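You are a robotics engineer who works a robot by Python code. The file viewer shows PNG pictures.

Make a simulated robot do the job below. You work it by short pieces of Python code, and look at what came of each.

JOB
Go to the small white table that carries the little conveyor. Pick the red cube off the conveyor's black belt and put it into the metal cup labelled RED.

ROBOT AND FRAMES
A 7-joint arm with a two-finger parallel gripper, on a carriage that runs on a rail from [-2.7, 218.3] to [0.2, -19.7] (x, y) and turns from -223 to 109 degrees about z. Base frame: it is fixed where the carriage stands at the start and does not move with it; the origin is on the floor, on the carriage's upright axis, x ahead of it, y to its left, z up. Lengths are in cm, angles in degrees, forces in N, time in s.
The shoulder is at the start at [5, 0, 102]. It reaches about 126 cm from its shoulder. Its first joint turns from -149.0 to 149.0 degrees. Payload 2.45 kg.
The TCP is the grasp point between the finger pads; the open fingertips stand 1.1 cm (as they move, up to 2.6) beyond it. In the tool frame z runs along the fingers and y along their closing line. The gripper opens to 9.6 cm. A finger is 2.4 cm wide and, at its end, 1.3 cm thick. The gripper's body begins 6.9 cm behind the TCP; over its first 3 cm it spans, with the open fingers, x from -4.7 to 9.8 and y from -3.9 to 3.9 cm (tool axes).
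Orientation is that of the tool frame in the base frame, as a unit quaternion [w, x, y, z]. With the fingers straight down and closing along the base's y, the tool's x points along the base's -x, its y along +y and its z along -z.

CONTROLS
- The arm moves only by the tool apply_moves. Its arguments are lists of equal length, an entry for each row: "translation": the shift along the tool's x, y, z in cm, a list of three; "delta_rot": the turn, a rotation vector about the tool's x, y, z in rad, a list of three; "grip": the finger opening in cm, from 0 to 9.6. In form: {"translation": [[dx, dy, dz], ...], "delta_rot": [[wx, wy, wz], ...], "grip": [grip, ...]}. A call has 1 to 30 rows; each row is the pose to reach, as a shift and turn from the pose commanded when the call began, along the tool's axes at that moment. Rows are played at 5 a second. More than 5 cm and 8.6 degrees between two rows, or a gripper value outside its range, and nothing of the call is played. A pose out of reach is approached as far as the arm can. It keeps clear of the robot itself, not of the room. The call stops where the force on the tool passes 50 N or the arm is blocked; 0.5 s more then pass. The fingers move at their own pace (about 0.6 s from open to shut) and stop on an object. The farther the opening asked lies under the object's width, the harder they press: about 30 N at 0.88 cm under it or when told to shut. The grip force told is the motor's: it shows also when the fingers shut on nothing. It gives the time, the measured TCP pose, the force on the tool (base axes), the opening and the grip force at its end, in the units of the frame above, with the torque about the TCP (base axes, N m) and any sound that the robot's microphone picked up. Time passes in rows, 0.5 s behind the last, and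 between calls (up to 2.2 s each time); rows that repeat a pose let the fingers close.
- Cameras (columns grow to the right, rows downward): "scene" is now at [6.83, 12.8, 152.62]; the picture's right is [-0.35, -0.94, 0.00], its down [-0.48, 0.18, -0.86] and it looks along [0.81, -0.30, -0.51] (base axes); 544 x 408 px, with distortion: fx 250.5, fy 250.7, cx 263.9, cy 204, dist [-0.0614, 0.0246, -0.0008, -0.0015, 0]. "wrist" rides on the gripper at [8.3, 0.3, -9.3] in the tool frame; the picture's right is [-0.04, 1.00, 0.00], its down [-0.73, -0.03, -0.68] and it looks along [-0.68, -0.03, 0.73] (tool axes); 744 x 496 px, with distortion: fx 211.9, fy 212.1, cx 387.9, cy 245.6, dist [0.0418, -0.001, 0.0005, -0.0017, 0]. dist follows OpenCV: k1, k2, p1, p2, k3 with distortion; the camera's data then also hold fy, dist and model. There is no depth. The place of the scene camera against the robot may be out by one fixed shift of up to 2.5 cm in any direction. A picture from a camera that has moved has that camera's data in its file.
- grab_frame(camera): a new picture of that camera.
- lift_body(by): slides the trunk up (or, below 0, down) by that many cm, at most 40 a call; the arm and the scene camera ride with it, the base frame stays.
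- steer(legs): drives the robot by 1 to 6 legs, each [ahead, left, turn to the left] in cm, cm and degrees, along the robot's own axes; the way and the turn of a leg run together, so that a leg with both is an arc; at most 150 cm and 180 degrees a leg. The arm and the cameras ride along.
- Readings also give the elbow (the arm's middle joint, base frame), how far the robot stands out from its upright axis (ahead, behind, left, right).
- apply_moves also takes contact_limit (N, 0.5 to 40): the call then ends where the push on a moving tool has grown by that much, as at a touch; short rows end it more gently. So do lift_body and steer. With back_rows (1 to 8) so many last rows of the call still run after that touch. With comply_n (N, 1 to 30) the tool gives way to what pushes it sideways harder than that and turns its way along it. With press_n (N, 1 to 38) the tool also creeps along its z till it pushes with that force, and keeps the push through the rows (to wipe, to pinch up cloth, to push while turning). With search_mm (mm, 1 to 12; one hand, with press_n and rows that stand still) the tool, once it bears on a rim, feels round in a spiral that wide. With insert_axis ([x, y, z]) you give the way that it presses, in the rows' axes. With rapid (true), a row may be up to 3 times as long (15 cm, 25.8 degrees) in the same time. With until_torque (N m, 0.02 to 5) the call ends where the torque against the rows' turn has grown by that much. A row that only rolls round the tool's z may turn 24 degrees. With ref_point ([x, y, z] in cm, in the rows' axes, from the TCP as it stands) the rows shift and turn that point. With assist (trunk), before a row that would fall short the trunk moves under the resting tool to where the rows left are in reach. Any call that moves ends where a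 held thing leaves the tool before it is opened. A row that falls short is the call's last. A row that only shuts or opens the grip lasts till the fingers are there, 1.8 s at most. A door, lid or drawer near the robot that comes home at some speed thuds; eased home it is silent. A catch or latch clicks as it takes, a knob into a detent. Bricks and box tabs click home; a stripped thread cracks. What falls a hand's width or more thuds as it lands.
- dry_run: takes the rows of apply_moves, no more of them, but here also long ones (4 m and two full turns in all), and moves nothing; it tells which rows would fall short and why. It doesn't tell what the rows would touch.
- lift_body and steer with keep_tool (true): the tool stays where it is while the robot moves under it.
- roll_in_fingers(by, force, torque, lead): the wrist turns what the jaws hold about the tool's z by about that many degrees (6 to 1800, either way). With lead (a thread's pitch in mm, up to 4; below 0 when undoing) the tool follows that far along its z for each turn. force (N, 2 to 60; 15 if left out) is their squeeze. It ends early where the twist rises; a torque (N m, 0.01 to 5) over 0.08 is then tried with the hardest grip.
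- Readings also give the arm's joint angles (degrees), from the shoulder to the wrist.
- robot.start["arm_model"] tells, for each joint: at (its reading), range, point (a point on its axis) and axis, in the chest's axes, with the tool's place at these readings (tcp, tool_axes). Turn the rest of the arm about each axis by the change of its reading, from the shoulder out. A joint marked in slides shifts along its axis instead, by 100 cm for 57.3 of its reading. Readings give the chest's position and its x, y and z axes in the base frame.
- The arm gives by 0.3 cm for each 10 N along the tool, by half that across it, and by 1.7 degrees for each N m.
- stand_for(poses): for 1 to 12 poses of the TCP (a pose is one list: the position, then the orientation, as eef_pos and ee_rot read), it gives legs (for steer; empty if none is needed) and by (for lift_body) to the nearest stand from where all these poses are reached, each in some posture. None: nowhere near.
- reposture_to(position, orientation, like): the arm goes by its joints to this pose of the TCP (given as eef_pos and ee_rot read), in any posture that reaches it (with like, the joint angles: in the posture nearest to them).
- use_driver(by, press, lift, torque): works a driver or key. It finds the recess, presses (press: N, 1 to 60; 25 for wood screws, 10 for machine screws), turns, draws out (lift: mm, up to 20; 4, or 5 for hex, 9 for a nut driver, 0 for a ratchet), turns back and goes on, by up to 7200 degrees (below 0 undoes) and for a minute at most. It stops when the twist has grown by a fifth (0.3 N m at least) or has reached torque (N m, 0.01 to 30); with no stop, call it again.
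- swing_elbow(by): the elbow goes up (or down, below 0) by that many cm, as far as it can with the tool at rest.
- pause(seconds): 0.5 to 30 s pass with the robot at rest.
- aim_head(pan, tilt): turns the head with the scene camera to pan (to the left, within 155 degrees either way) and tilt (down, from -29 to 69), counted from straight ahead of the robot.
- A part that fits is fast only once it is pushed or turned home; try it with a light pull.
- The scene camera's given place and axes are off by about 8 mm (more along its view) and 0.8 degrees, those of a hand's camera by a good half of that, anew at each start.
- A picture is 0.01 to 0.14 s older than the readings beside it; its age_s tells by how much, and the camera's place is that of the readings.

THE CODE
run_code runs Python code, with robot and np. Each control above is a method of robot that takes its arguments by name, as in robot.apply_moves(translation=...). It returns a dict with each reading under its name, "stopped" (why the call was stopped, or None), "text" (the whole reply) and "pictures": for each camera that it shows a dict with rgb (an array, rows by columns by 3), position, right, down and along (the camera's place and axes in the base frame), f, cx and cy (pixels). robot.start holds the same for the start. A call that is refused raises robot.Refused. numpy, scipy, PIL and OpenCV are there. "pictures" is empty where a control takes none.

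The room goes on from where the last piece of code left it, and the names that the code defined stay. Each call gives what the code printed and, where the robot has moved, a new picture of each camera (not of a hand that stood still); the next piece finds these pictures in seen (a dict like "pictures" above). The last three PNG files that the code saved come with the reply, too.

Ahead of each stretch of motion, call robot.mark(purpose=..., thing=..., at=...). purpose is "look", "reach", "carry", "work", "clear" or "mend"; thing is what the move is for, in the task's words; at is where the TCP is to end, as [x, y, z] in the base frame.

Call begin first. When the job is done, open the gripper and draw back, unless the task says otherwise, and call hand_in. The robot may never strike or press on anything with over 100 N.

Request:
begin()

```text
The code runs in /workdir/runs/start0.
t: 0.0
eef_pos: [27.98, -58.0, 104.48]
ee_rot: [-0.001, 0.0, 1.0, 0.001]
ft_force: [-0.8, -0.6, -1.4]
torque: [0.0, -0.01, 0.0]
gripper_width: 9.64
finger_force: 0.0
joint angles: [68.4, 111.3, 6.5, 5.5, 0.0, -111.3, -68.3]
elbow: [24.54, -49.28, 122.62]
trunk travel left (down, up): [-52.5, 18.5]
robot x, y, heading: [0.24, 0.11, 0.1]
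stands out: [32.8, 26.7, 239.4, 64.9]
chest position: [-0.02, -0.03, 102.05]
chest axes: [[1.0, 0.0, 0.0], [0.0, 1.0, 0.0], [0.0, 0.0, 1.0]]
head pan, tilt: [-20.3, 30.5]
at 0 s; pictures: scene, wrist
```

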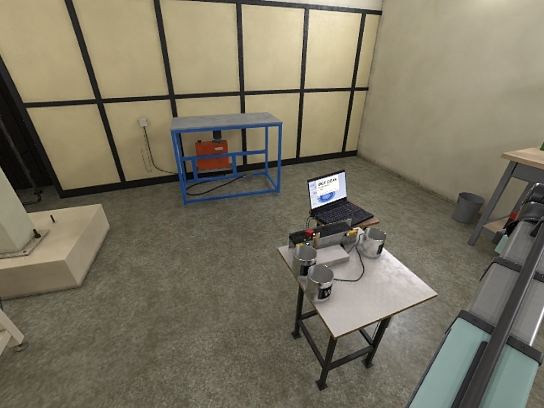

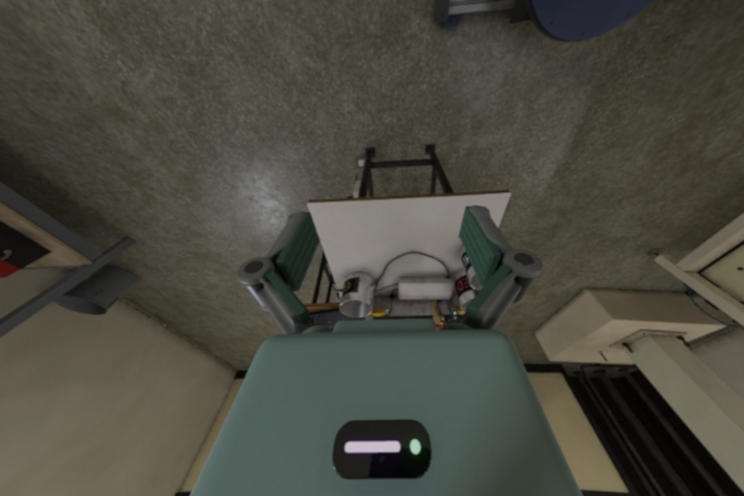

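```python
from PIL import Image
import cv2
s=robot.start
print({k:v for k,v in s.items() if k not in('pictures','text')})
for n,p in s['pictures'].items():
    print(n,{k:v for k,v in p.items() if k!='rgb'})
def crop(p,box,sc,name):
    im=Image.fromarray(p['rgb']).crop(box); im=im.resize((im.width*sc,im.height*sc),Image.BICUBIC); im.save(name)
crop(s['pictures']['scene'],(260,160,450,350),6,'a.png')
crop(s['pictures']['wrist'],(290,170,530,350),5,'b.png')
```

```text
{'stopped': None, 't': 0.0, 'eef_pos': [27.98, -58.0, 104.48], 'ee_rot': [-0.001, 0.0, 1.0, 0.001], 'ft_force': [-0.8, -0.6, -1.4], 'torque': [0.0, -0.01, 0.0], 'gripper_width': 9.64, 'finger_force': 0.0, 'joint angles': [68.4, 111.3, 6.5, 5.5, 0.0, -111.3, -68.3], 'elbow': [24.54, -49.28, 122.62], 'trunk travel left (down, up)': [-52.5, 18.5], 'robot x, y, heading': [0.24, 0.11, 0.1], 'stands out': [32.8, 26.7, 239.4, 64.9], 'chest position': [-0.02, -0.03, 102.05], 'chest axes': [[1.0, 0.0, 0.0], [0.0, 1.0, 0.0], [0.0, 0.0, 1.0]], 'head pan, tilt': [-20.3, 30.5], 'arm_model': {'at': [68.35, 111.33, 6.47, 5.49, 0.0, -111.33, -68.34], 'range': [[-147.0, 147.0], [38.0, 138.0], [0.0, 17.0], [0.0, 17.0], [-164.0, 164.0], [-115.0, 115.0], [-172.0, 172.0]], 'point': [[5.0, 0.0, -13.0], [5.0, 0.0, 0.0], [20.56, -39.21, 16.47], [24.54, -49.24, 20.69], [24.54, -49.24, 20.69], [27.98, -57.9, 24.32], [27.98, -57.9, 17.82]], 'axis': [[0.0, 0.0, -1.0], [-0.9295, -0.3689, 0.0], [0.3437, -0.8658, 0.3637], [0.3437, -0.8658, 0.3637], [0.3437, -0.8658, 0.3637], [-0.9295, -0.3689, 0.0001], [0.0, -0.0001, -1.0]], 'slides': [False, False, True, True, False, False, False], 'tcp': [27.98, -57.9, 2.66], 'tool_axes': [[-1.0, 0.0001, 0.0], [0.0001, 1.0, -0.0001], [0.0, -0.0001, -1.0]]}}
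scene {'position': array([  6.83,  12.8 , 152.62]), 'right': array([-0.3477, -0.9376,  0.    ]), 'down': array([-0.4762,  0.1766, -0.8614]), 'along': array([ 0.8077, -0.2995, -0.5079]), 'f': 250.5, 'cx': 263.9, 'cy': 204.0, 'fy': 250.7, 'dist': array([-0.0614,  0.0246, -0.0008, -0.0015,  0.    ]), 'model': 'radial', 'age_s': 0.09}
wrist {'position': array([ 19.78, -57.61, 113.86]), 'right': array([ 0.0405,  0.9992, -0.0013]), 'down': array([ 0.7336, -0.0288,  0.6791]), 'along': array([ 0.6784, -0.0284, -0.7341]), 'f': 211.9, 'cx': 387.9, 'cy': 245.6, 'fy': 212.1, 'dist': array([ 0.0418, -0.001 ,  0.0005, -0.0017,  0.    ]), 'model': 'radial', 'age_s': 0.125}
at 0 s; pictures: a.png, b.png
```

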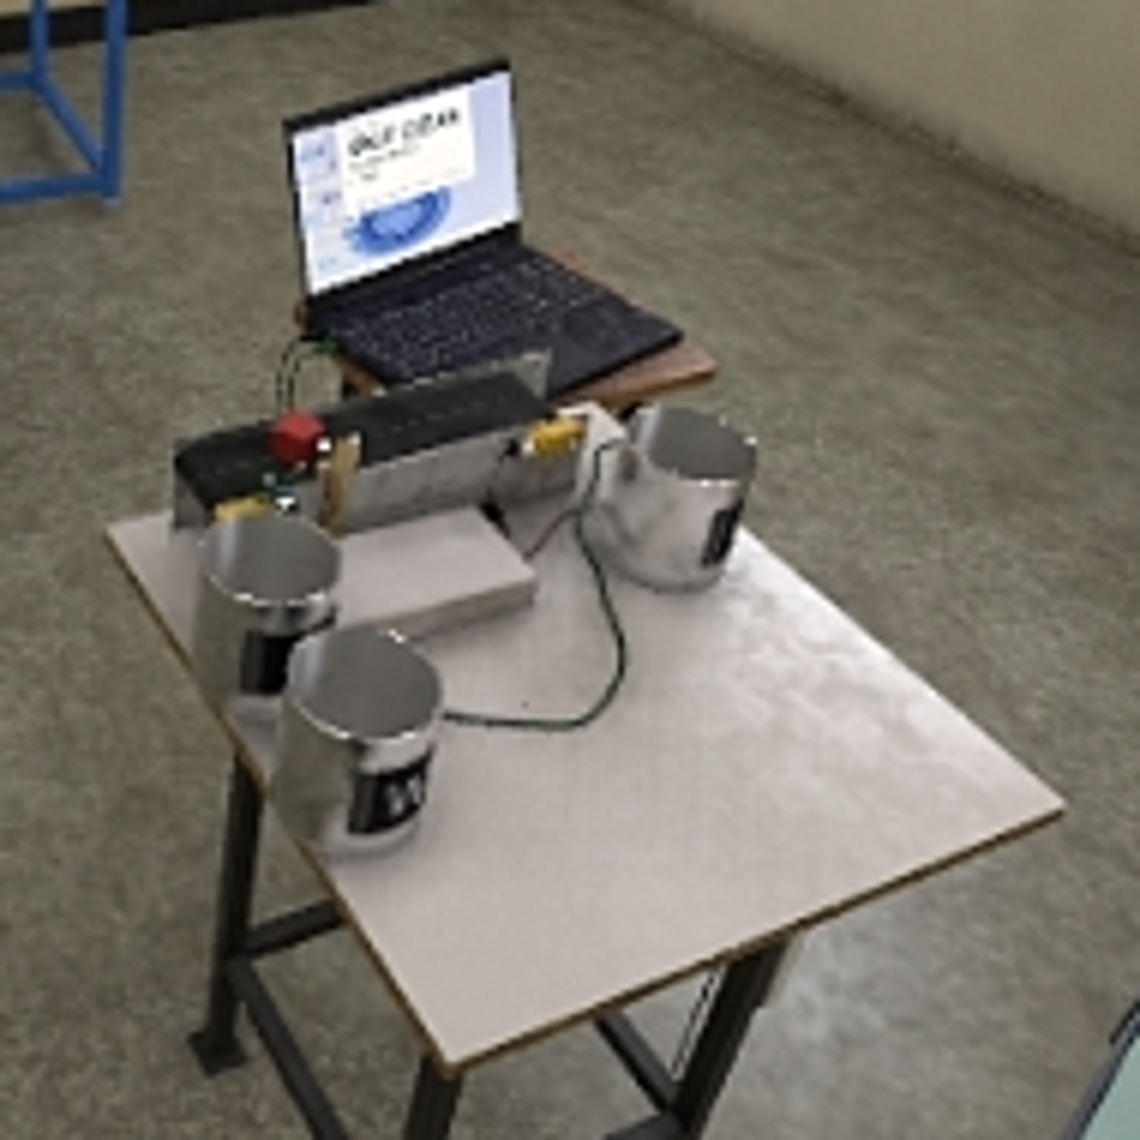

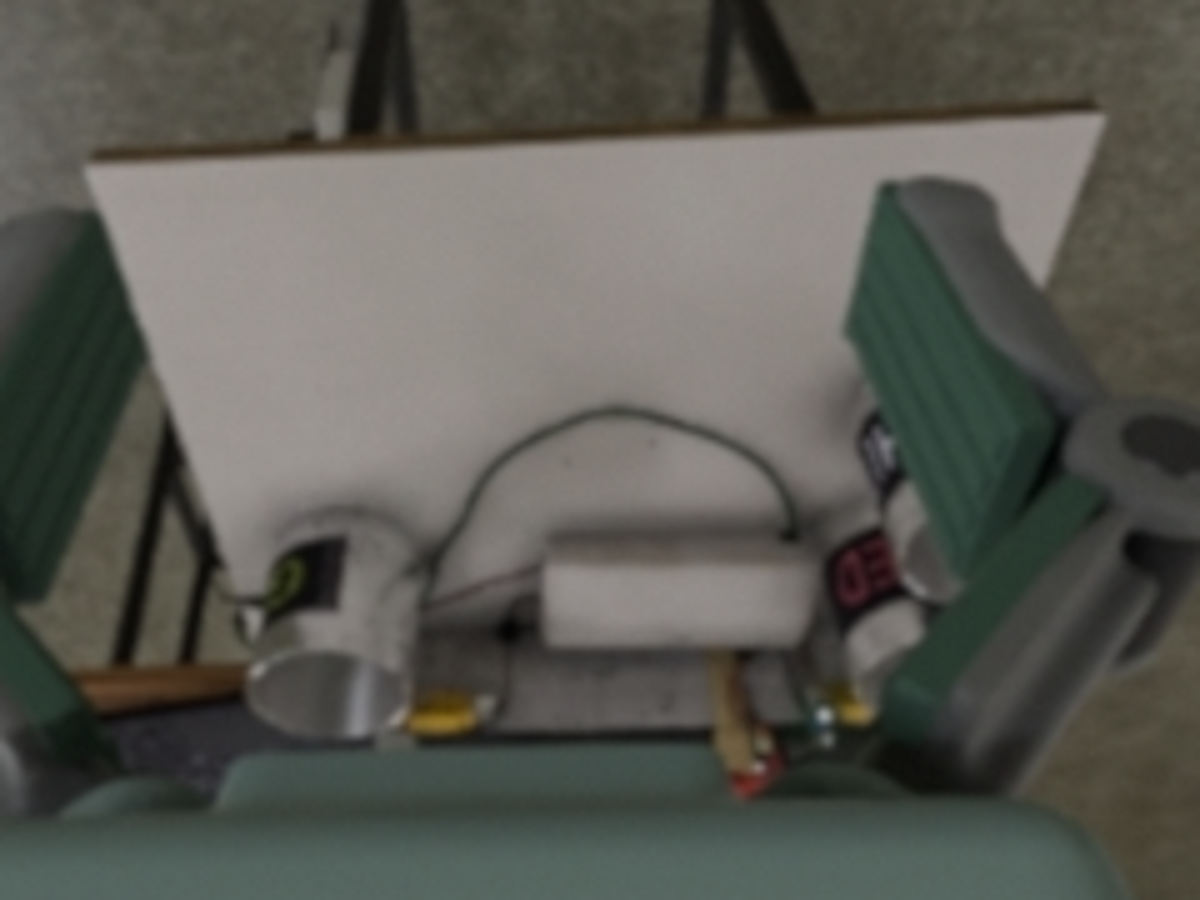

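```python
def K(p): return np.array([[p['f'],0,p['cx']],[0,p.get('fy',p['f']),p['cy']],[0,0,1.]])
def ray(p,uv):
    x=cv2.undistortPoints(np.array([[uv]],float),K(p),np.array(p['dist'],float))[0,0]
    d=x[0]*np.array(p['right'])+x[1]*np.array(p['down'])+np.array(p['along'])
    return np.array(p['position'],float),d/np.linalg.norm(d)
def proj(p,P):
    P=np.atleast_2d(np.array(P,float))-p['position']
    R=np.array([p['right'],p['down'],p['along']])
    return cv2.projectPoints((P@R.T).reshape(-1,1,3),np.zeros(3),np.zeros(3),K(p),np.array(p['dist'],float))[0].reshape(-1,2)
def tri(*obs):
    A=np.zeros((3,3));b=np.zeros(3);rs=[]
    for p,uv in obs:
        o,d=ray(p,uv);M=np.eye(3)-np.outer(d,d);A+=M;b+=M@o;rs.append((o,M))
    X=np.linalg.solve(A,b)
    return X.round(2),[round(float(np.linalg.norm(M@(X-o))),2) for o,M in rs]
def onz(p,uv,z):
    o,d=ray(p,uv);return (o+d*(z-o[2])/d[2]).round(2)
S0=s['pictures']['scene'];W0=s['pictures']['wrist']
a=lambda x,y:(260+x/6-.5,160+y/6-.5)
b=lambda x,y:(290+x/5-.5,170+y/5-.5)
print('near left',tri((S0,a(450,1062)),(W0,b(1105,113))))
print('near right',tri((S0,a(1063,803)),(W0,b(87,165))))
print('cube',tri((S0,a(297,437)),(W0,b(755,780))))
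print('green cup rim',tri((S0,a(692,445)),(W0,b(328,693))))
print('yellow',tri((S0,a(555,437)),(W0,b(443,713))))
print('box corner',tri((S0,a(533,578)),(W0,b(545,562))))
print('yellow L',tri((S0,a(240,512)),(W0,b(848,706))))
```

```text
near left (array([ 46.62, -29.06,  66.86]), [0.12, 0.12])
near right (array([ 45.45, -77.68,  70.09]), [0.21, 0.21])
cube (array([ 91.52, -42.23,  78.19]), [0.15, 0.15])
green cup rim (array([ 77.16, -70.05,  79.72]), [0.43, 0.43])
yellow (array([ 85.56, -63.78,  76.35]), [0.39, 0.39])
box corner (array([ 76.95, -56.52,  70.37]), [0.3, 0.3])
yellow L (array([ 88.2 , -35.58,  74.68]), [0.25, 0.25])
at 0 s; pictures: none, as the robot has not moved
```

```python
fr=[]
for i in range(6):
    r=robot.grab_frame(camera='scene'); fr.append(r['pictures']['scene'])
print(r['text'])
avg=dict(fr[-1]);avg['rgb']=np.mean([f['rgb'] for f in fr],0).astype(np.uint8)
crop(avg,(280,160,400,280),9,'a.png')
for f in [S0]+fr:
    im=f['rgb'].astype(int)[220:245,295:330]
    m=(im[...,0]>im[...,1]*1.8)&(im[...,0]>70)
    yy,xx=np.nonzero(m);print(xx.mean()+295,yy.mean()+220,m.sum())
```

```text
taken
308.89473684210526 231.8684210526316 38
308.7837837837838 231.9189189189189 37
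308.89473684210526 231.8684210526316 38
308.7837837837838 231.9189189189189 37
308.7837837837838 231.9189189189189 37
308.89473684210526 231.8684210526316 38
308.89473684210526 231.8684210526316 38
at 0 s; pictures: a.png
```

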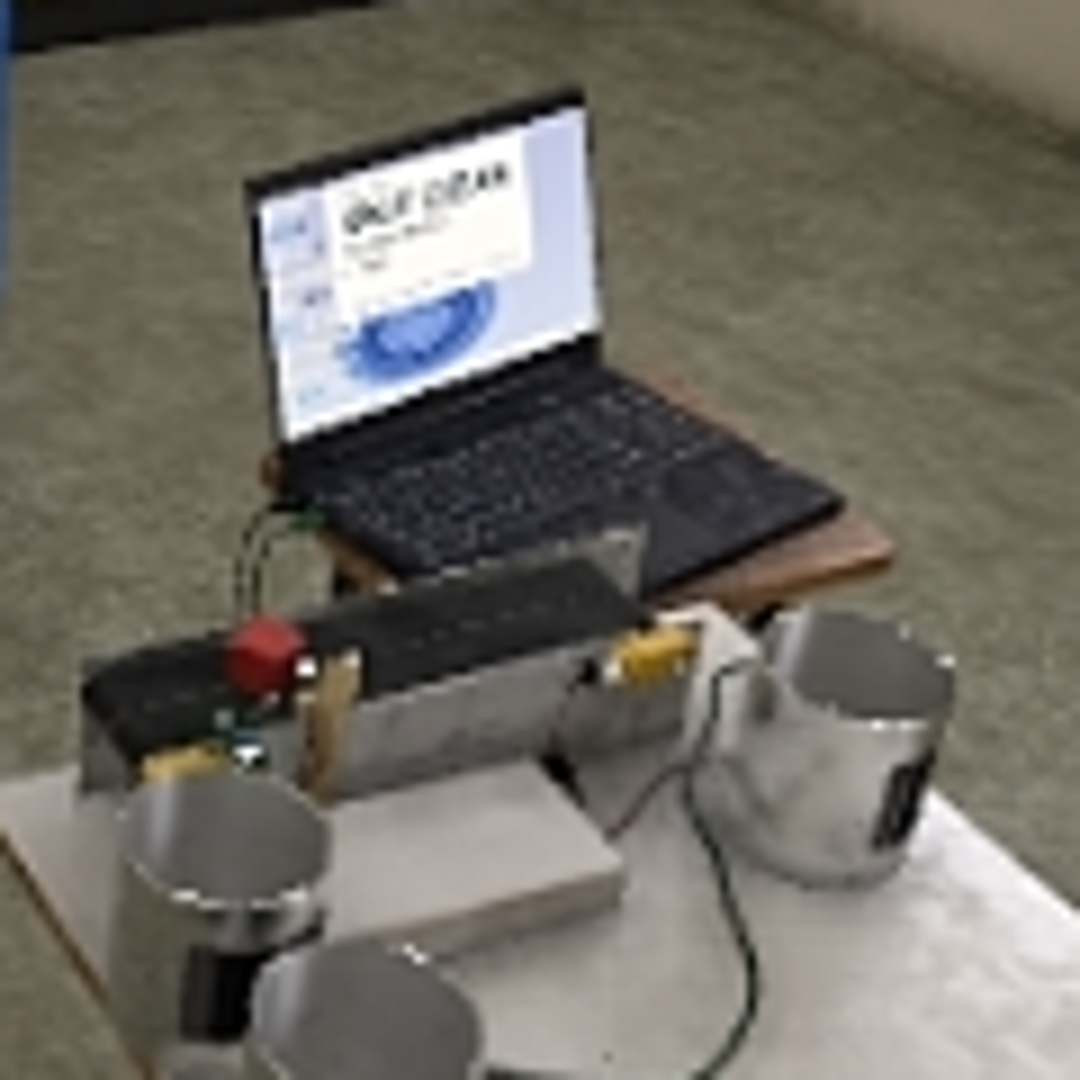

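```python
from scipy.spatial.transform import Rotation as Rot, Slerp
def q2R(q): return Rot.from_quat([q[1],q[2],q[3],q[0]])
Rdown=Rot.from_matrix(np.array([[-1,0,0],[0,1,0],[0,0,-1.]]).T)
def Ryaw(d): return Rot.from_euler('z',d,degrees=True)*Rdown
cur={'p':np.array(s['eef_pos']),'R':q2R(s['ee_rot']),'g':9.6}
def rows(Ps,Rs,Gs):
    R0=cur['R'];p0=cur['p']
    return dict(translation=[R0.inv().apply(np.array(P)-p0).tolist() for P in Ps],
                delta_rot=[(R0.inv()*R).as_rotvec().tolist() for R in Rs],grip=[float(g) for g in Gs])
def ease(n):
    t=np.arange(1,n+1)/n;return 0.5-0.5*np.cos(np.pi*t)
def bez(ctrl,u):
    c=[np.array(x,float) for x in ctrl]
    while len(c)>1: c=[(1-u)*c[i]+u*c[i+1] for i in range(len(c)-1)]
    return c[0]
def plan(ctrl,R1,g1,n):
    ctrl=[cur['p']]+list(ctrl)
    uu=np.linspace(0,1,400);pts=np.array([bez(ctrl,u) for u in uu])
    L=np.r_[0,np.cumsum(np.linalg.norm(np.diff(pts,axis=0),axis=1))]
    e=ease(n);sl=Slerp([0,1],Rot.concatenate([cur['R'],R1]))
    Ps=[bez(ctrl,np.interp(x*L[-1],L,uu)) for x in e]
    return Ps,[sl(min(1,x)) for x in e],[cur['g']+(g1-cur['g'])*x for x in e]
def play(Ps,Rs,Gs,**kw):
    r=robot.apply_moves(**rows(Ps,Rs,Gs),**kw)
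    if r['stopped'] is None: cur.update(p=np.array(Ps[-1]),R=Rs[-1],g=Gs[-1])
    else: cur.update(p=np.array(r['eef_pos']),R=q2R(r['ee_rot']),g=Gs[-1])
    print(r['text']);return r
pl=plan([[60,-49,103],[86,-42,94]],Rdown,7.0,22)
d=robot.dry_run(**rows(*pl));print(d['text'])
print(robot.dry_run(**rows([[92,-42,78]],[Rdown],[7]))['text'])
print(robot.dry_run(**rows([[78,-32,80]],[Rdown],[7]))['text'])
```

```text
every row is in reach
every row is in reach
every row is in reach
at 0 s; pictures: scene, wrist
```

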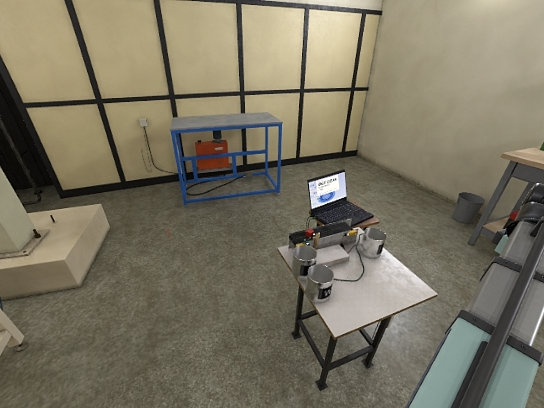

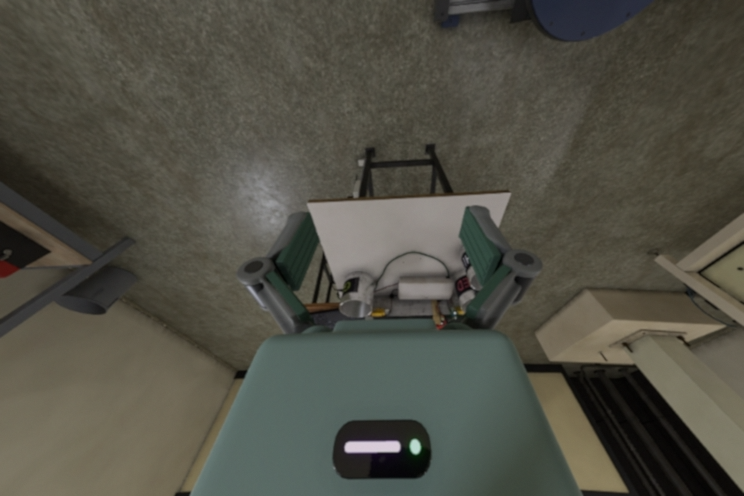

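```python
robot.mark(purpose='reach',thing='red cube',at=[91.5,-42,78])
r1=play(*pl)
```

```text
t: 5.0
eef_pos: [86.04, -41.89, 94.33]
ee_rot: [0.002, 0.002, 1.0, 0.001]
ft_force: [0.3, -0.1, 0.0]
torque: [0.0, 0.03, -0.01]
gripper_width: 7.06
finger_force: 0.2
joint angles: [27.4, 98.7, 13.7, 12.8, 0.1, -98.5, -27.2]
elbow: [77.28, -37.6, 114.29]
joints allow a turn about the tool's z of: [200.0, -140.0]
trunk travel left (down, up): [-52.5, 18.5]
robot x, y, heading: [0.24, 0.11, 0.1]
stands out: [91.0, 26.7, 239.4, 47.6]
chest position: [-0.02, -0.03, 102.05]
chest axes: [[1.0, 0.0, 0.0], [0.0, 1.0, 0.0], [0.0, 0.0, 1.0]]
head pan, tilt: [-20.3, 30.5]
at 5 s; pictures: scene, wrist
```

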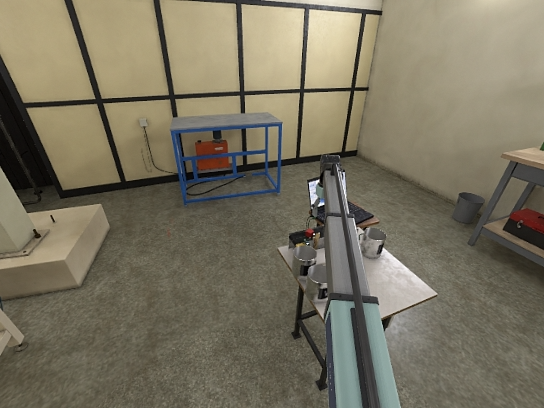

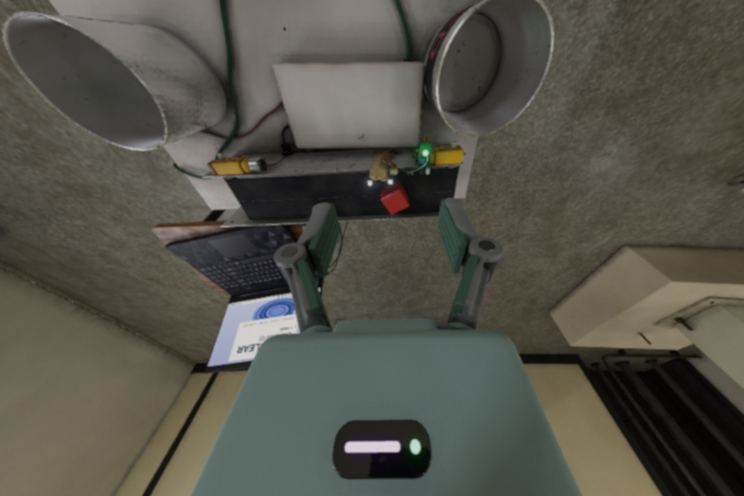

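```python
def avgframe(cam,n=5):
    fr=[robot.grab_frame(camera=cam)['pictures'][cam] for i in range(n)]
    a_=dict(fr[-1]);a_['rgb']=np.mean([f['rgb'] for f in fr],0).round().astype(np.uint8);return a_
W1=avgframe('wrist');S1=avgframe('scene')
print({k:v for k,v in W1.items() if k!='rgb'})
def crop(p,box,sc,name,gam=1):
    rgb=(255*(p['rgb']/255.)**gam).astype(np.uint8)
    im=Image.fromarray(rgb).crop(box); im=im.resize((im.width*sc,im.height*sc),Image.BICUBIC); im.save(name)
crop(W1,(350,135,450,235),11,'a.png',0.7)
crop(W1,(400,0,570,170),6,'b.png',0.8)
crop(S1,(280,215,340,285),15,'c.png',0.8)
```

```text
{'position': array([ 77.79, -41.57, 103.66]), 'right': array([4.330e-02, 9.991e-01, 9.000e-04]), 'down': array([ 0.7306, -0.0323,  0.6819]), 'along': array([ 0.6814, -0.0288, -0.7314]), 'f': 211.9, 'cx': 387.9, 'cy': 245.6, 'fy': 212.1, 'dist': array([ 0.0418, -0.001 ,  0.0005, -0.0017,  0.    ]), 'model': 'radial', 'age_s': 0.099}
at 5 s; pictures: a.png, b.png, c.png
```

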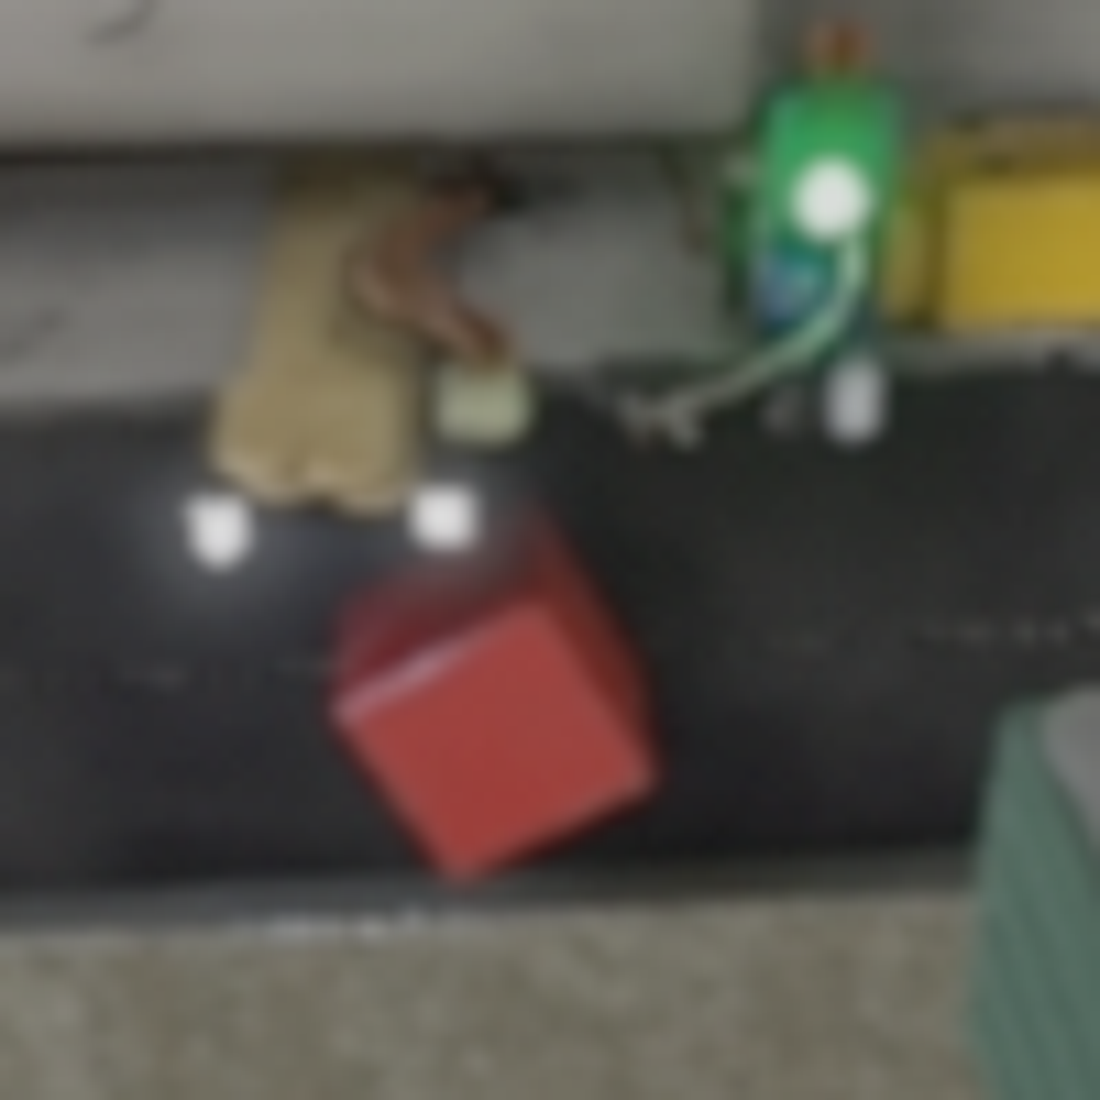

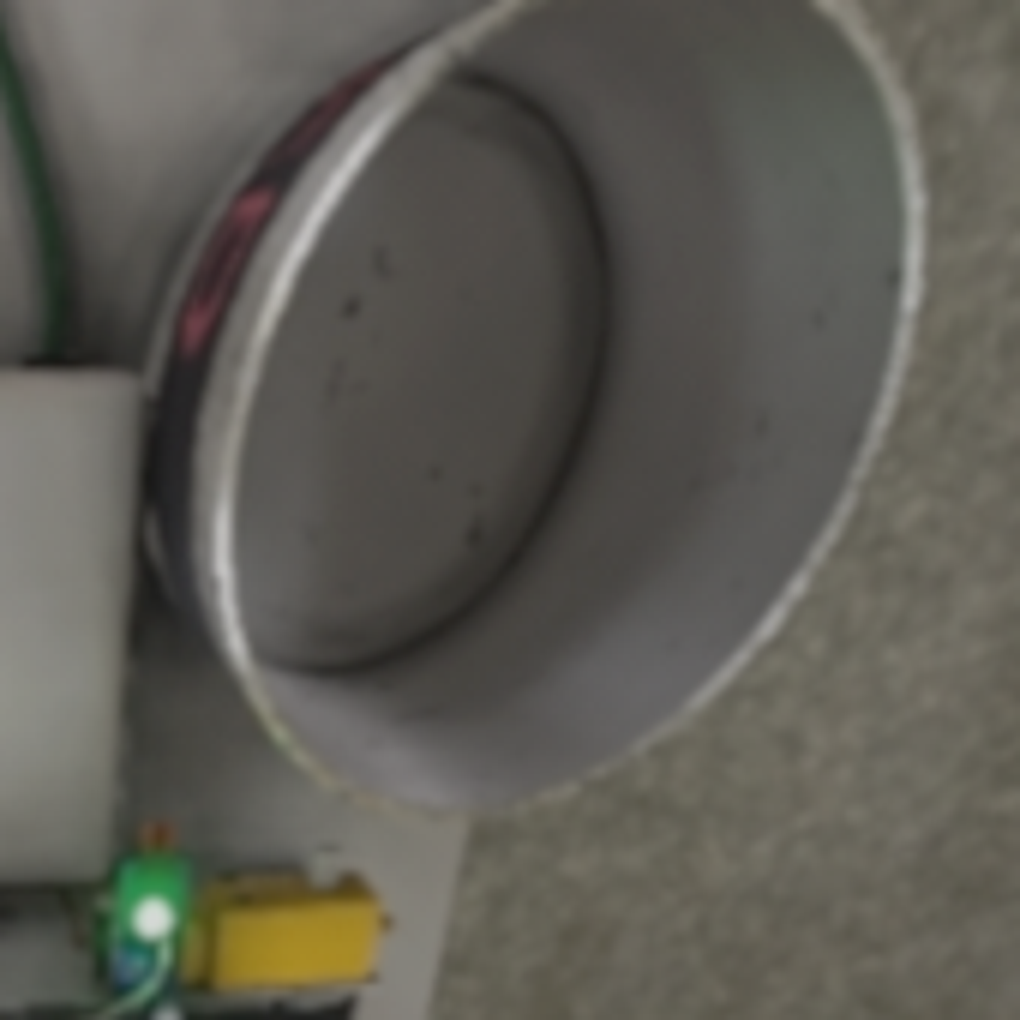

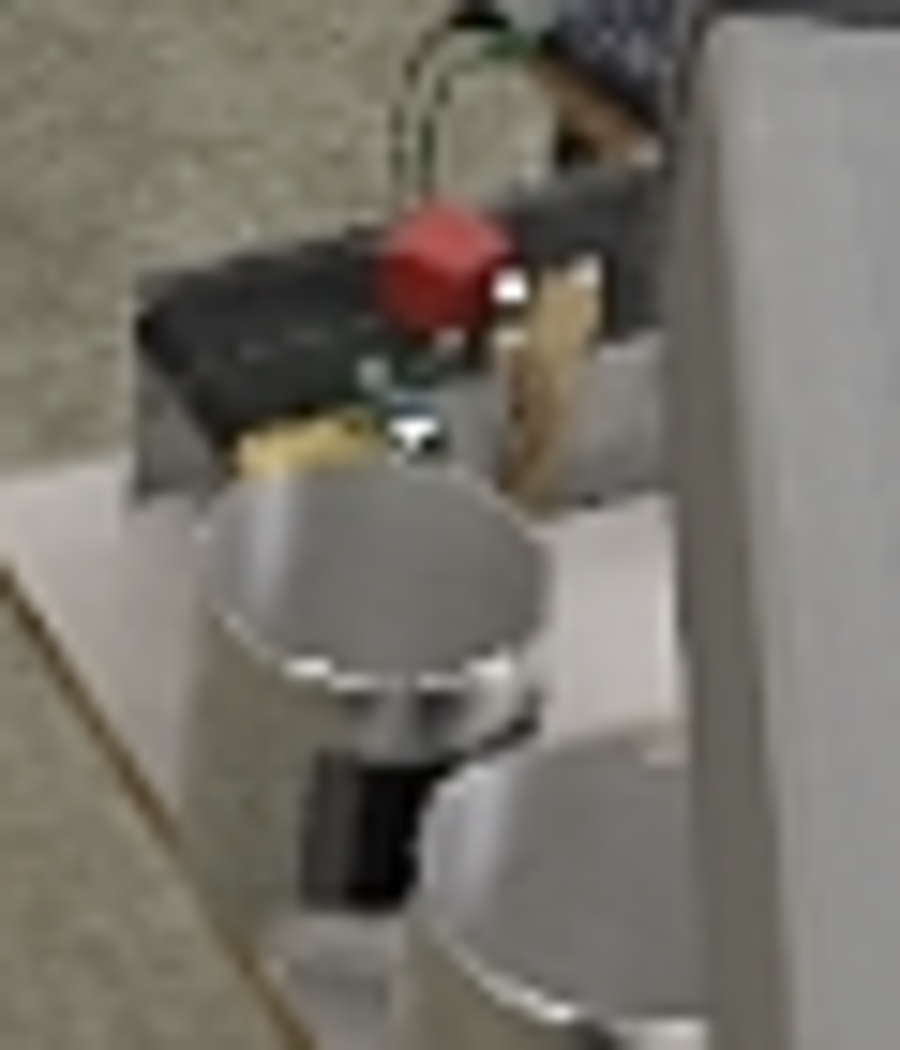

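```python
wa=lambda x,y:(350+x/11-.5,135+y/11-.5)
wb=lambda x,y:(400+x/6-.5,y/6-.5)
sc=lambda x,y:(280+x/15-.5,215+y/15-.5)
print('green led',tri((W1,wa(830,198)),(S1,sc(412,432))),tri((W1,wa(830,198)),(W0,b(823,715))))
print('white led',tri((W1,wa(445,517)),(S1,sc(510,288))),tri((W1,wa(445,517)),(W0,b(762,745))))
print('white led2',tri((W1,wa(218,528)),(S1,sc(585,272))))
for w,c in [((540,600),(455,272)),((330,712),(515,243)),((455,888),(440,200)),((660,780),(380,230)),((535,500),(445,335))]:
    print(tri((W1,wa(*w)),(S1,sc(*c))))
crop(W1,(200,40,480,240),4,'a.png',0.8)
crop(W0,(410,260,490,340),13,'b.png',0.7)
```

```text
green led (array([ 86.78, -37.93,  76.92]), [0.76, 0.76]) (array([ 88.11, -37.26,  75.11]), [0.1, 0.1])
white led (array([ 88.77, -42.25,  80.02]), [0.75, 0.75]) (array([ 91.51, -41.53,  75.56]), [0.34, 0.34])
white led2 (array([ 88.71, -44.8 ,  80.03]), [0.88, 0.88])
(array([ 89.92, -41.11,  80.05]), [0.56, 0.56])
(array([ 90.98, -43.66,  79.99]), [0.83, 0.83])
(array([ 93.05, -42.18,  80.68]), [0.7, 0.7])
(array([ 92.06, -39.66,  80.56]), [0.42, 0.42])
(array([ 90.07, -41.09,  77.38]), [0.56, 0.56])
at 5 s; pictures: a.png, b.png
```

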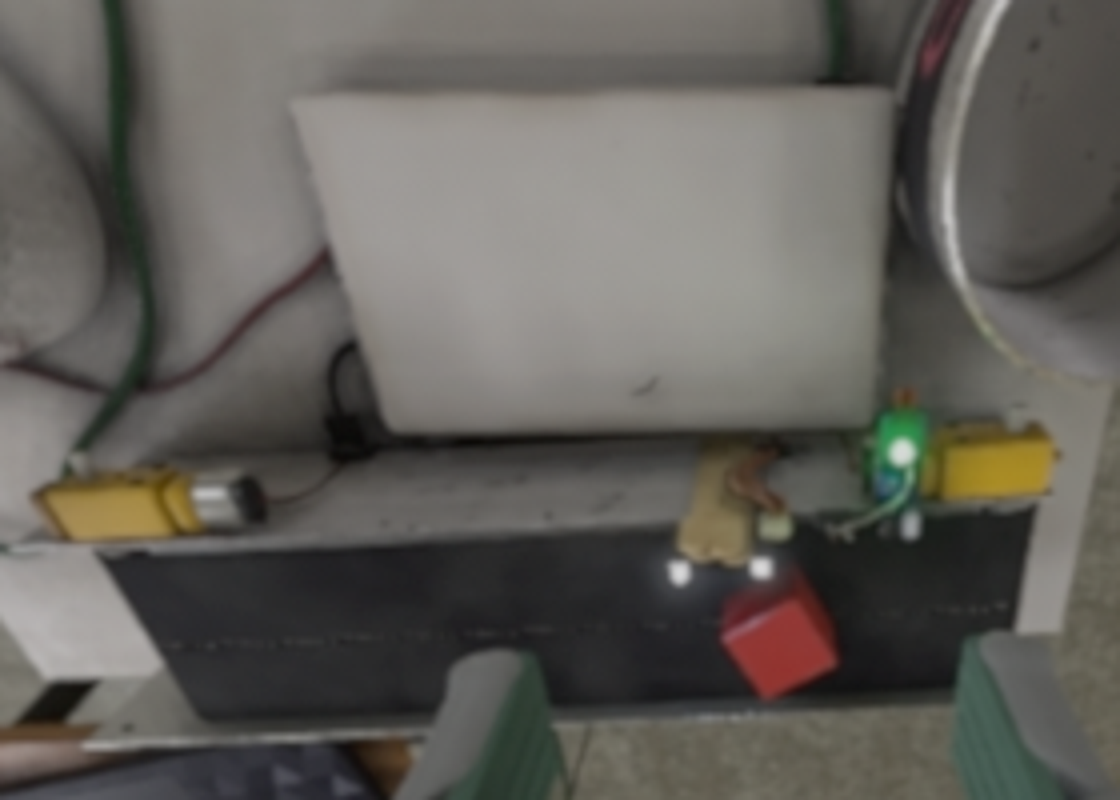

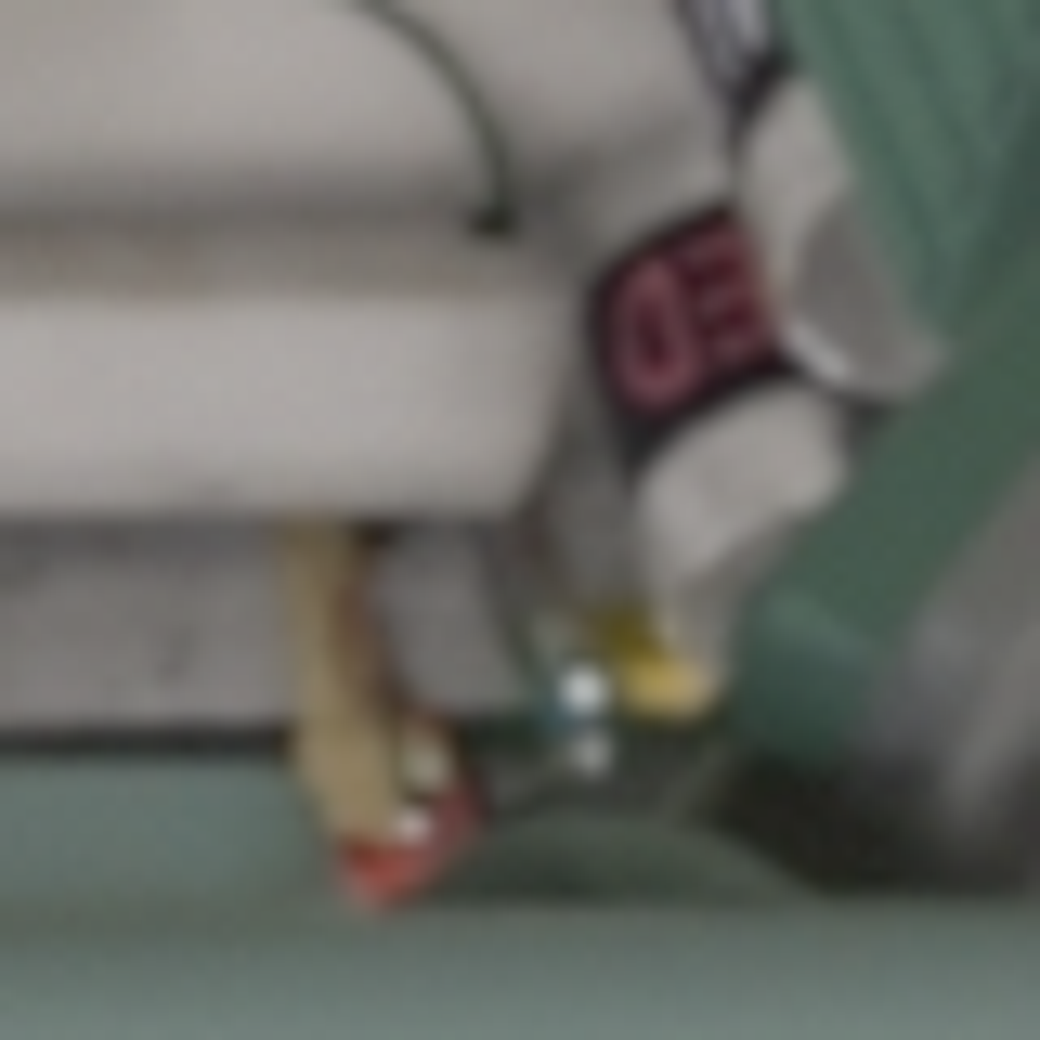

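```python
from scipy.optimize import least_squares
w4=lambda x,y:(200+x/4-.5,40+y/4-.5)
w0=lambda x,y:(410+x/13-.5,260+y/13-.5)
s9=lambda x,y:(280+x/9-.5,160+y/9-.5)
cams={'S':(S1,'s'),'W0':(W0,'w'),'W1':(W1,'w')}
obs={
'gled':{'S':sc(412,432),'W0':w0(582,692),'W1':wa(830,198)},
'wled':{'S':sc(510,288),'W0':w0(412,825),'W1':wa(445,517)},
'wled2':{'S':sc(585,272),'W1':wa(218,528)},
'conn':{'S':sc(510,335),'W0':w0(425,765),'W1':wa(485,405)},
'ir':{'S':sc(373,372),'W0':w0(590,757),'W1':wa(855,405)},
'c0':{'S':sc(455,272),'W1':wa(540,600)},
'c1':{'S':sc(515,243),'W1':wa(330,712)},
'c2':{'S':sc(440,200),'W1':wa(455,888)},
'c3':{'S':sc(380,230),'W1':wa(660,780)},
'c0b':{'S':sc(445,335),'W1':wa(535,500)},
'boxNR':{'S':s9(620,868),'W0':b(545,562),'W1':w4(290,100)},
'boxFR':{'S':s9(535,760),'W0':b(551,647),'W1':w4(388,432)},
'boxNL':{'W0':w0(572,297),'W1':w4(893,88)},
'boxFL':{'W0':w0(522,515),'W1':w4(872,428)},
'tNL':{'S':a(450,1062),'W0':b(1105,113)},
'tNR':{'S':a(1063,803),'W0':b(87,165)},
'tFL':{'S':a(105,525),'W1':w4(1055,632)},
'wallend':{'S':s9(642,524),'W1':w4(82,748)},
'yelR':{'S':s9(658,655),'W0':b(443,713),'W1':w4(115,508)},
'screenBL':{'S':s9(287,442),'W1':(None)},
}
del obs['screenBL']
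def adj(p,e):
    q=dict(p);R=np.array([p['right'],p['down'],p['along']]).T
    q['position']=np.array(p['position'])+R@e[:3]
    R2=R@Rot.from_rotvec(np.radians(e[3:6])).as_matrix()
    q['right'],q['down'],q['along']=R2.T;return q
def BA(obs,cams,extra=None):
    names=list(obs)
    X0=np.array([tri(*[(cams[c][0],uv) for c,uv in obs[n].items()])[0] for n in names])
    def res(x):
        es,ew=x[:6],x[6:12];X=dict(zip(names,x[12:].reshape(-1,3)))
        C={c:adj(p,es if k=='s' else ew) for c,(p,k) in cams.items()}
        r=[]
        for n in names:
            for c,uv in obs[n].items(): r+=list((proj(C[c],X[n])[0]-uv)/0.6)
        r+=list(es[:3]/1.3)+list(es[3:]/0.6)+list(ew[:3]/0.3)+list(ew[3:]/0.35)
        if extra: r+=extra(X)
        return np.array(r)
    o=least_squares(res,np.r_[np.zeros(12),X0.ravel()],loss='soft_l1')
    cov=np.linalg.inv(o.jac.T@o.jac);sd=np.sqrt(np.diag(cov))
    X=dict(zip(names,o.x[12:].reshape(-1,3)))
    C={c:adj(p,o.x[:6] if k=='s' else o.x[6:12]) for c,(p,k) in cams.items()}
    print('es',o.x[:6].round(2),'ew',o.x[6:12].round(2),'cost',round(o.cost,1))
    for i,n in enumerate(names):
        print(n,X[n].round(2),sd[12+3*i:15+3*i].round(2),{c:(proj(C[c],X[n])[0]-uv).round(1).tolist() for c,uv in obs[n].items()})
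    return X,C,o.x[:12]
def extra(X):
    r=[(X['tNL'][2]-X['tNR'][2])/.1,(X['tNL'][2]-X['tFL'][2])/.2]
    r+=[(X[k][2]-X['boxNR'][2])/.1 for k in('boxFR','boxNL','boxFL')]
    r+=[(X[k][2]-X['c0'][2])/.05 for k in('c1','c2','c3')]
    return r
X,C,E=BA(obs,cams,extra)
```

```text
es [-0.23  0.79  0.52  0.03 -0.9  -0.19] ew [-0.01  0.02 -0.04  0.06  0.06 -0.02] cost 11.3
gled [ 88.07 -37.14  75.09] [0.33 0.34 0.51] {'S': [0.1, -0.3], 'W0': [0.3, -0.3], 'W1': [-0.1, 0.0]}
wled [ 90.67 -41.82  77.5 ] [0.34 0.33 0.51] {'S': [0.0, 0.1], 'W0': [0.1, -0.0], 'W1': [-0.0, 0.0]}
wled2 [ 90.68 -44.54  77.51] [0.43 0.34 0.71] {'S': [-0.1, -0.0], 'W1': [-0.0, -0.0]}
conn [ 89.85 -41.31  76.28] [0.34 0.33 0.51] {'S': [-0.3, 0.2], 'W0': [0.2, 0.1], 'W1': [-0.2, -0.0]}
ir [ 90.26 -36.76  75.83] [0.34 0.33 0.5 ] {'S': [-0.0, -0.0], 'W0': [0.2, -0.1], 'W1': [-0.1, 0.0]}
c0 [ 91.79 -40.68  77.53] [0.37 0.33 0.55] {'S': [0.5, 0.3], 'W1': [0.1, 0.1]}
c1 [ 93.2  -43.37  77.53] [0.39 0.33 0.55] {'S': [-0.0, -0.5], 'W1': [0.0, -0.1]}
c2 [ 95.96 -41.88  77.53] [0.42 0.33 0.55] {'S': [-0.3, -0.1], 'W1': [-0.1, -0.1]}
c3 [ 94.42 -39.14  77.53] [0.4  0.33 0.55] {'S': [0.2, 0.7], 'W1': [0.0, 0.1]}
c0b [ 91.76 -40.64  74.94] [0.46 0.34 0.8 ] {'S': [0.7, 0.4], 'W1': [0.1, 0.1]}
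boxNR [ 79.34 -55.9   68.51] [0.33 0.39 0.45] {'S': [0.2, -0.2], 'W0': [1.2, 0.9], 'W1': [-0.1, -0.0]}
boxFR [ 88.9  -56.28  68.54] [0.34 0.39 0.45] {'S': [-0.8, -0.2], 'W0': [-0.9, -0.4], 'W1': [0.1, -0.1]}
boxNL [ 79.67 -37.28  68.52] [0.33 0.35 0.45] {'W0': [0.3, -0.1], 'W1': [-0.1, 0.0]}
boxFL [ 89.47 -37.34  68.54] [0.33 0.35 0.46] {'W0': [-0.4, -0.7], 'W1': [0.1, 0.1]}
tNL [ 47.6  -28.04  65.34] [0.38 0.43 0.48] {'S': [0.1, 0.1], 'W0': [0.0, 0.1]}
tNR [ 48.49 -79.94  65.35] [0.43 0.5  0.48] {'S': [-0.1, 0.2], 'W0': [-0.1, 0.1]}
tFL [100.8  -27.14  65.33] [0.39 0.37 0.49] {'S': [0.2, 0.1], 'W1': [0.0, 0.1]}
wallend [ 98.39 -69.63  75.7 ] [0.92 1.21 1.2 ] {'S': [0.0, -0.0], 'W1': [0.0, -0.0]}
yelR [ 89.51 -64.38  73.71] [0.35 0.48 0.56] {'S': [-0.4, -0.5], 'W0': [-1.2, 0.3], 'W1': [0.1, -0.3]}
at 5 s; pictures: none, as the robot has not moved
```

```python
rimW=[wb(*p) for p in [(510,5),(400,95),(310,230),(245,400),(220,540),(240,665),(320,780),(450,812),(600,772),(750,660),(860,470),(912,280),(905,130),(830,5)]]
rimS=[sc(*p) for p in [(200,545),(230,615),(310,667),(400,685),(490,668),(548,590),(510,515),(420,468),(300,472)]]
botW=[wb(*p) for p in [(460,75),(560,135),(605,290),(565,470),(450,620),(340,672),(270,665)]]
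def circres(x,sets):
    r=[]
    for p,pts in sets:
        for uv in pts:
            o,d=ray(p,uv);P=o+d*(x[2]-o[2])/d[2]
            r.append(np.hypot(P[0]-x[0],P[1]-x[1])-x[3])
    return r
o=least_squares(circres,[78,-32,77,4.5],args=([(C['W1'],rimW),(C['S'],rimS)],));print('rim',o.x.round(2),np.round(o.fun,2))
rim=o.x
for z in (65.4,65.8):
    o=least_squares(lambda x:circres([x[0],x[1],z,x[2]],[(C['W1'],botW)]),[78,-32,4.5]);print('bottom',z,o.x.round(2),np.round(o.fun,2))
print('wire tip',tri((C['W1'],wa(660,415)),(C['S'],sc(450,342))),[onz(C['W1'],wa(660,420),z) for z in(75,76,77,78)])
print('belt far edge',onz(C['W1'],wa(500,875),74.5),'wall top',onz(C['W1'],wa(500,915),75.7),'near edge',onz(C['W1'],wa(700,375),74.5))
# fingertips
def totool(r,P): return q2R(r['ee_rot']).inv().apply(np.array(P)-r['eef_pos'])
crop(W1,(270,185,510,335),5,'a.png',0.7)
crop(W0,(230,185,550,335),4,'b.png',0.7)
```

```text
rim [ 80.64 -31.73  77.04   5.06] [ 0.04  0.08 -0.   -0.06  0.07  0.09  0.13  0.01  0.08  0.25  0.06  0.04
  0.04 -0.02  0.1  -0.15 -0.2  -0.08  0.06  0.04 -0.07 -0.11 -0.39]
bottom 65.4 [ 80.78 -31.64   4.95] [-0.02  0.02  0.01 -0.   -0.03  0.02 -0.  ]
bottom 65.8 [ 80.75 -31.75   4.9 ] [-0.02  0.02  0.01 -0.   -0.03  0.02 -0.  ]
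wire tip (array([ 89.87, -39.23,  76.66]), [0.03, 0.03]) [array([ 90.71, -39.06,  75.  ]), array([ 90.26, -39.15,  76.  ]), array([ 89.81, -39.23,  77.  ]), array([ 89.36, -39.32,  78.  ])]
belt far edge [ 97.88 -41.22  74.5 ] wall top [ 97.75 -41.25  75.7 ] near edge [ 90.37 -38.52  74.5 ]
at 5 s; pictures: a.png, b.png
```

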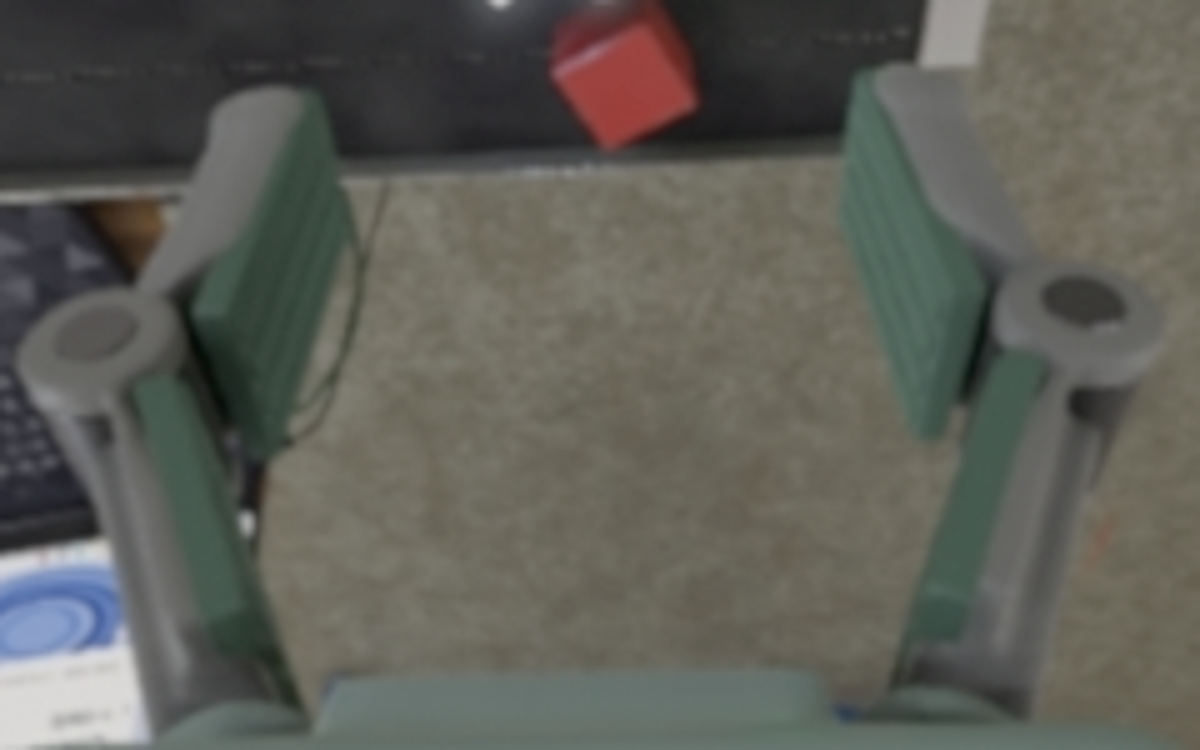

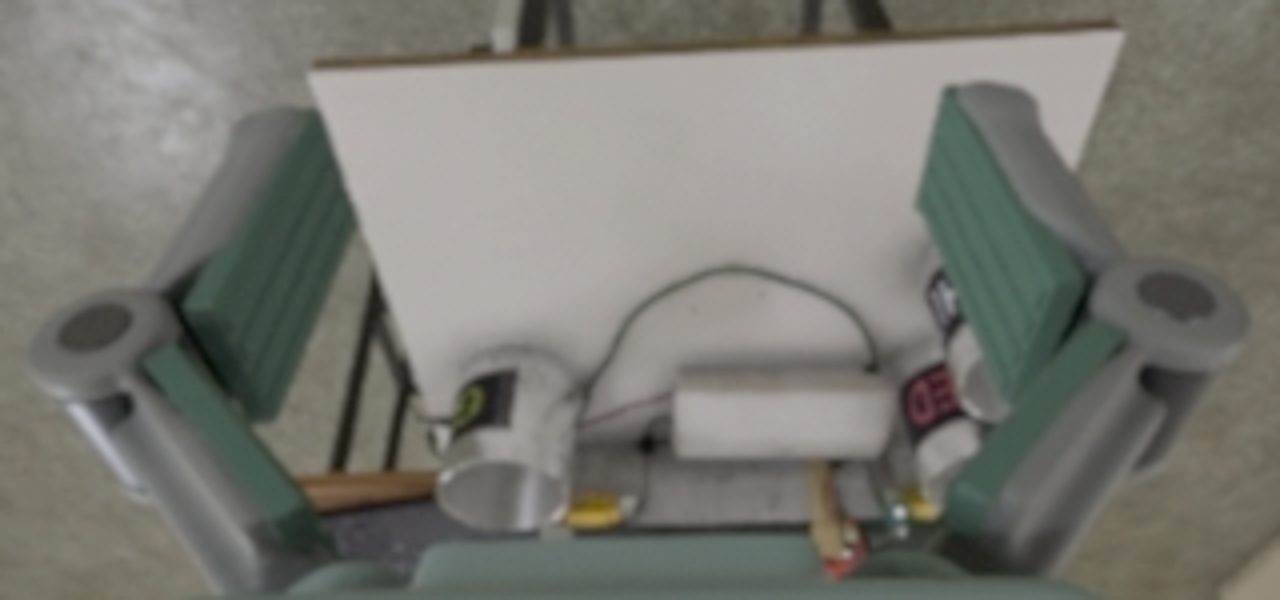

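```python
def padpt(r,p,uv,y):
    o,d=ray(p,uv);Ri=q2R(r['ee_rot']).inv();o=Ri.apply(o-r['eef_pos']);d=Ri.apply(d)
    return (o+d*(y-o[1])/d[1]).round(2)
f1=lambda x,y:(270+x/5-.5,185+y/5-.5)
for sg,pts in((-1,[(318,92),(352,222),(222,320),(275,455)]),(1,[(855,72),(840,208),(950,295),(920,435)])):
    print([padpt(r1,W1,f1(*q),sg*3.53) for q in pts])
pl=plan([[93.0,-41.4,90.5],[93.85,-41.27,83.5]],Ryaw(29),4.8,10)
print(robot.dry_run(**rows(*pl))['text'])
robot.mark(purpose='reach',thing='red cube',at=[93.85,-41.27,77.7])
r2=play(*pl)
W2=avgframe('wrist')
crop(W2,(290,110,490,310),6,'a.png',0.7)
```

```text
[array([ 1.04, -3.53,  2.6 ]), array([-1.14, -3.53,  2.67]), array([ 1.3 , -3.53, -1.94]), array([-0.77, -3.53, -1.91])]
[array([0.69, 3.53, 3.24]), array([-1.37,  3.53,  2.95]), array([ 1.08,  3.53, -1.64]), array([-0.85,  3.53, -1.79])]
every row is in reach
t: 7.7
eef_pos: [93.79, -41.24, 83.83]
ee_rot: [0.0, -0.251, 0.968, 0.001]
ft_force: [0.0, -0.1, -0.4]
torque: [0.01, -0.01, -0.01]
gripper_width: 4.77
finger_force: 0.1
joint angles: [24.9, 92.0, 15.3, 14.5, 0.1, -92.1, -53.9]
elbow: [84.75, -36.91, 104.92]
joints allow a turn about the tool's z of: [220.0, -110.0]
trunk travel left (down, up): [-52.5, 18.5]
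robot x, y, heading: [0.24, 0.11, 0.1]
stands out: [98.8, 26.7, 239.4, 47.1]
chest position: [-0.02, -0.03, 102.05]
chest axes: [[1.0, 0.0, 0.0], [0.0, 1.0, 0.0], [0.0, 0.0, 1.0]]
head pan, tilt: [-20.3, 30.5]
at 8 s; pictures: scene, wrist, a.png
```

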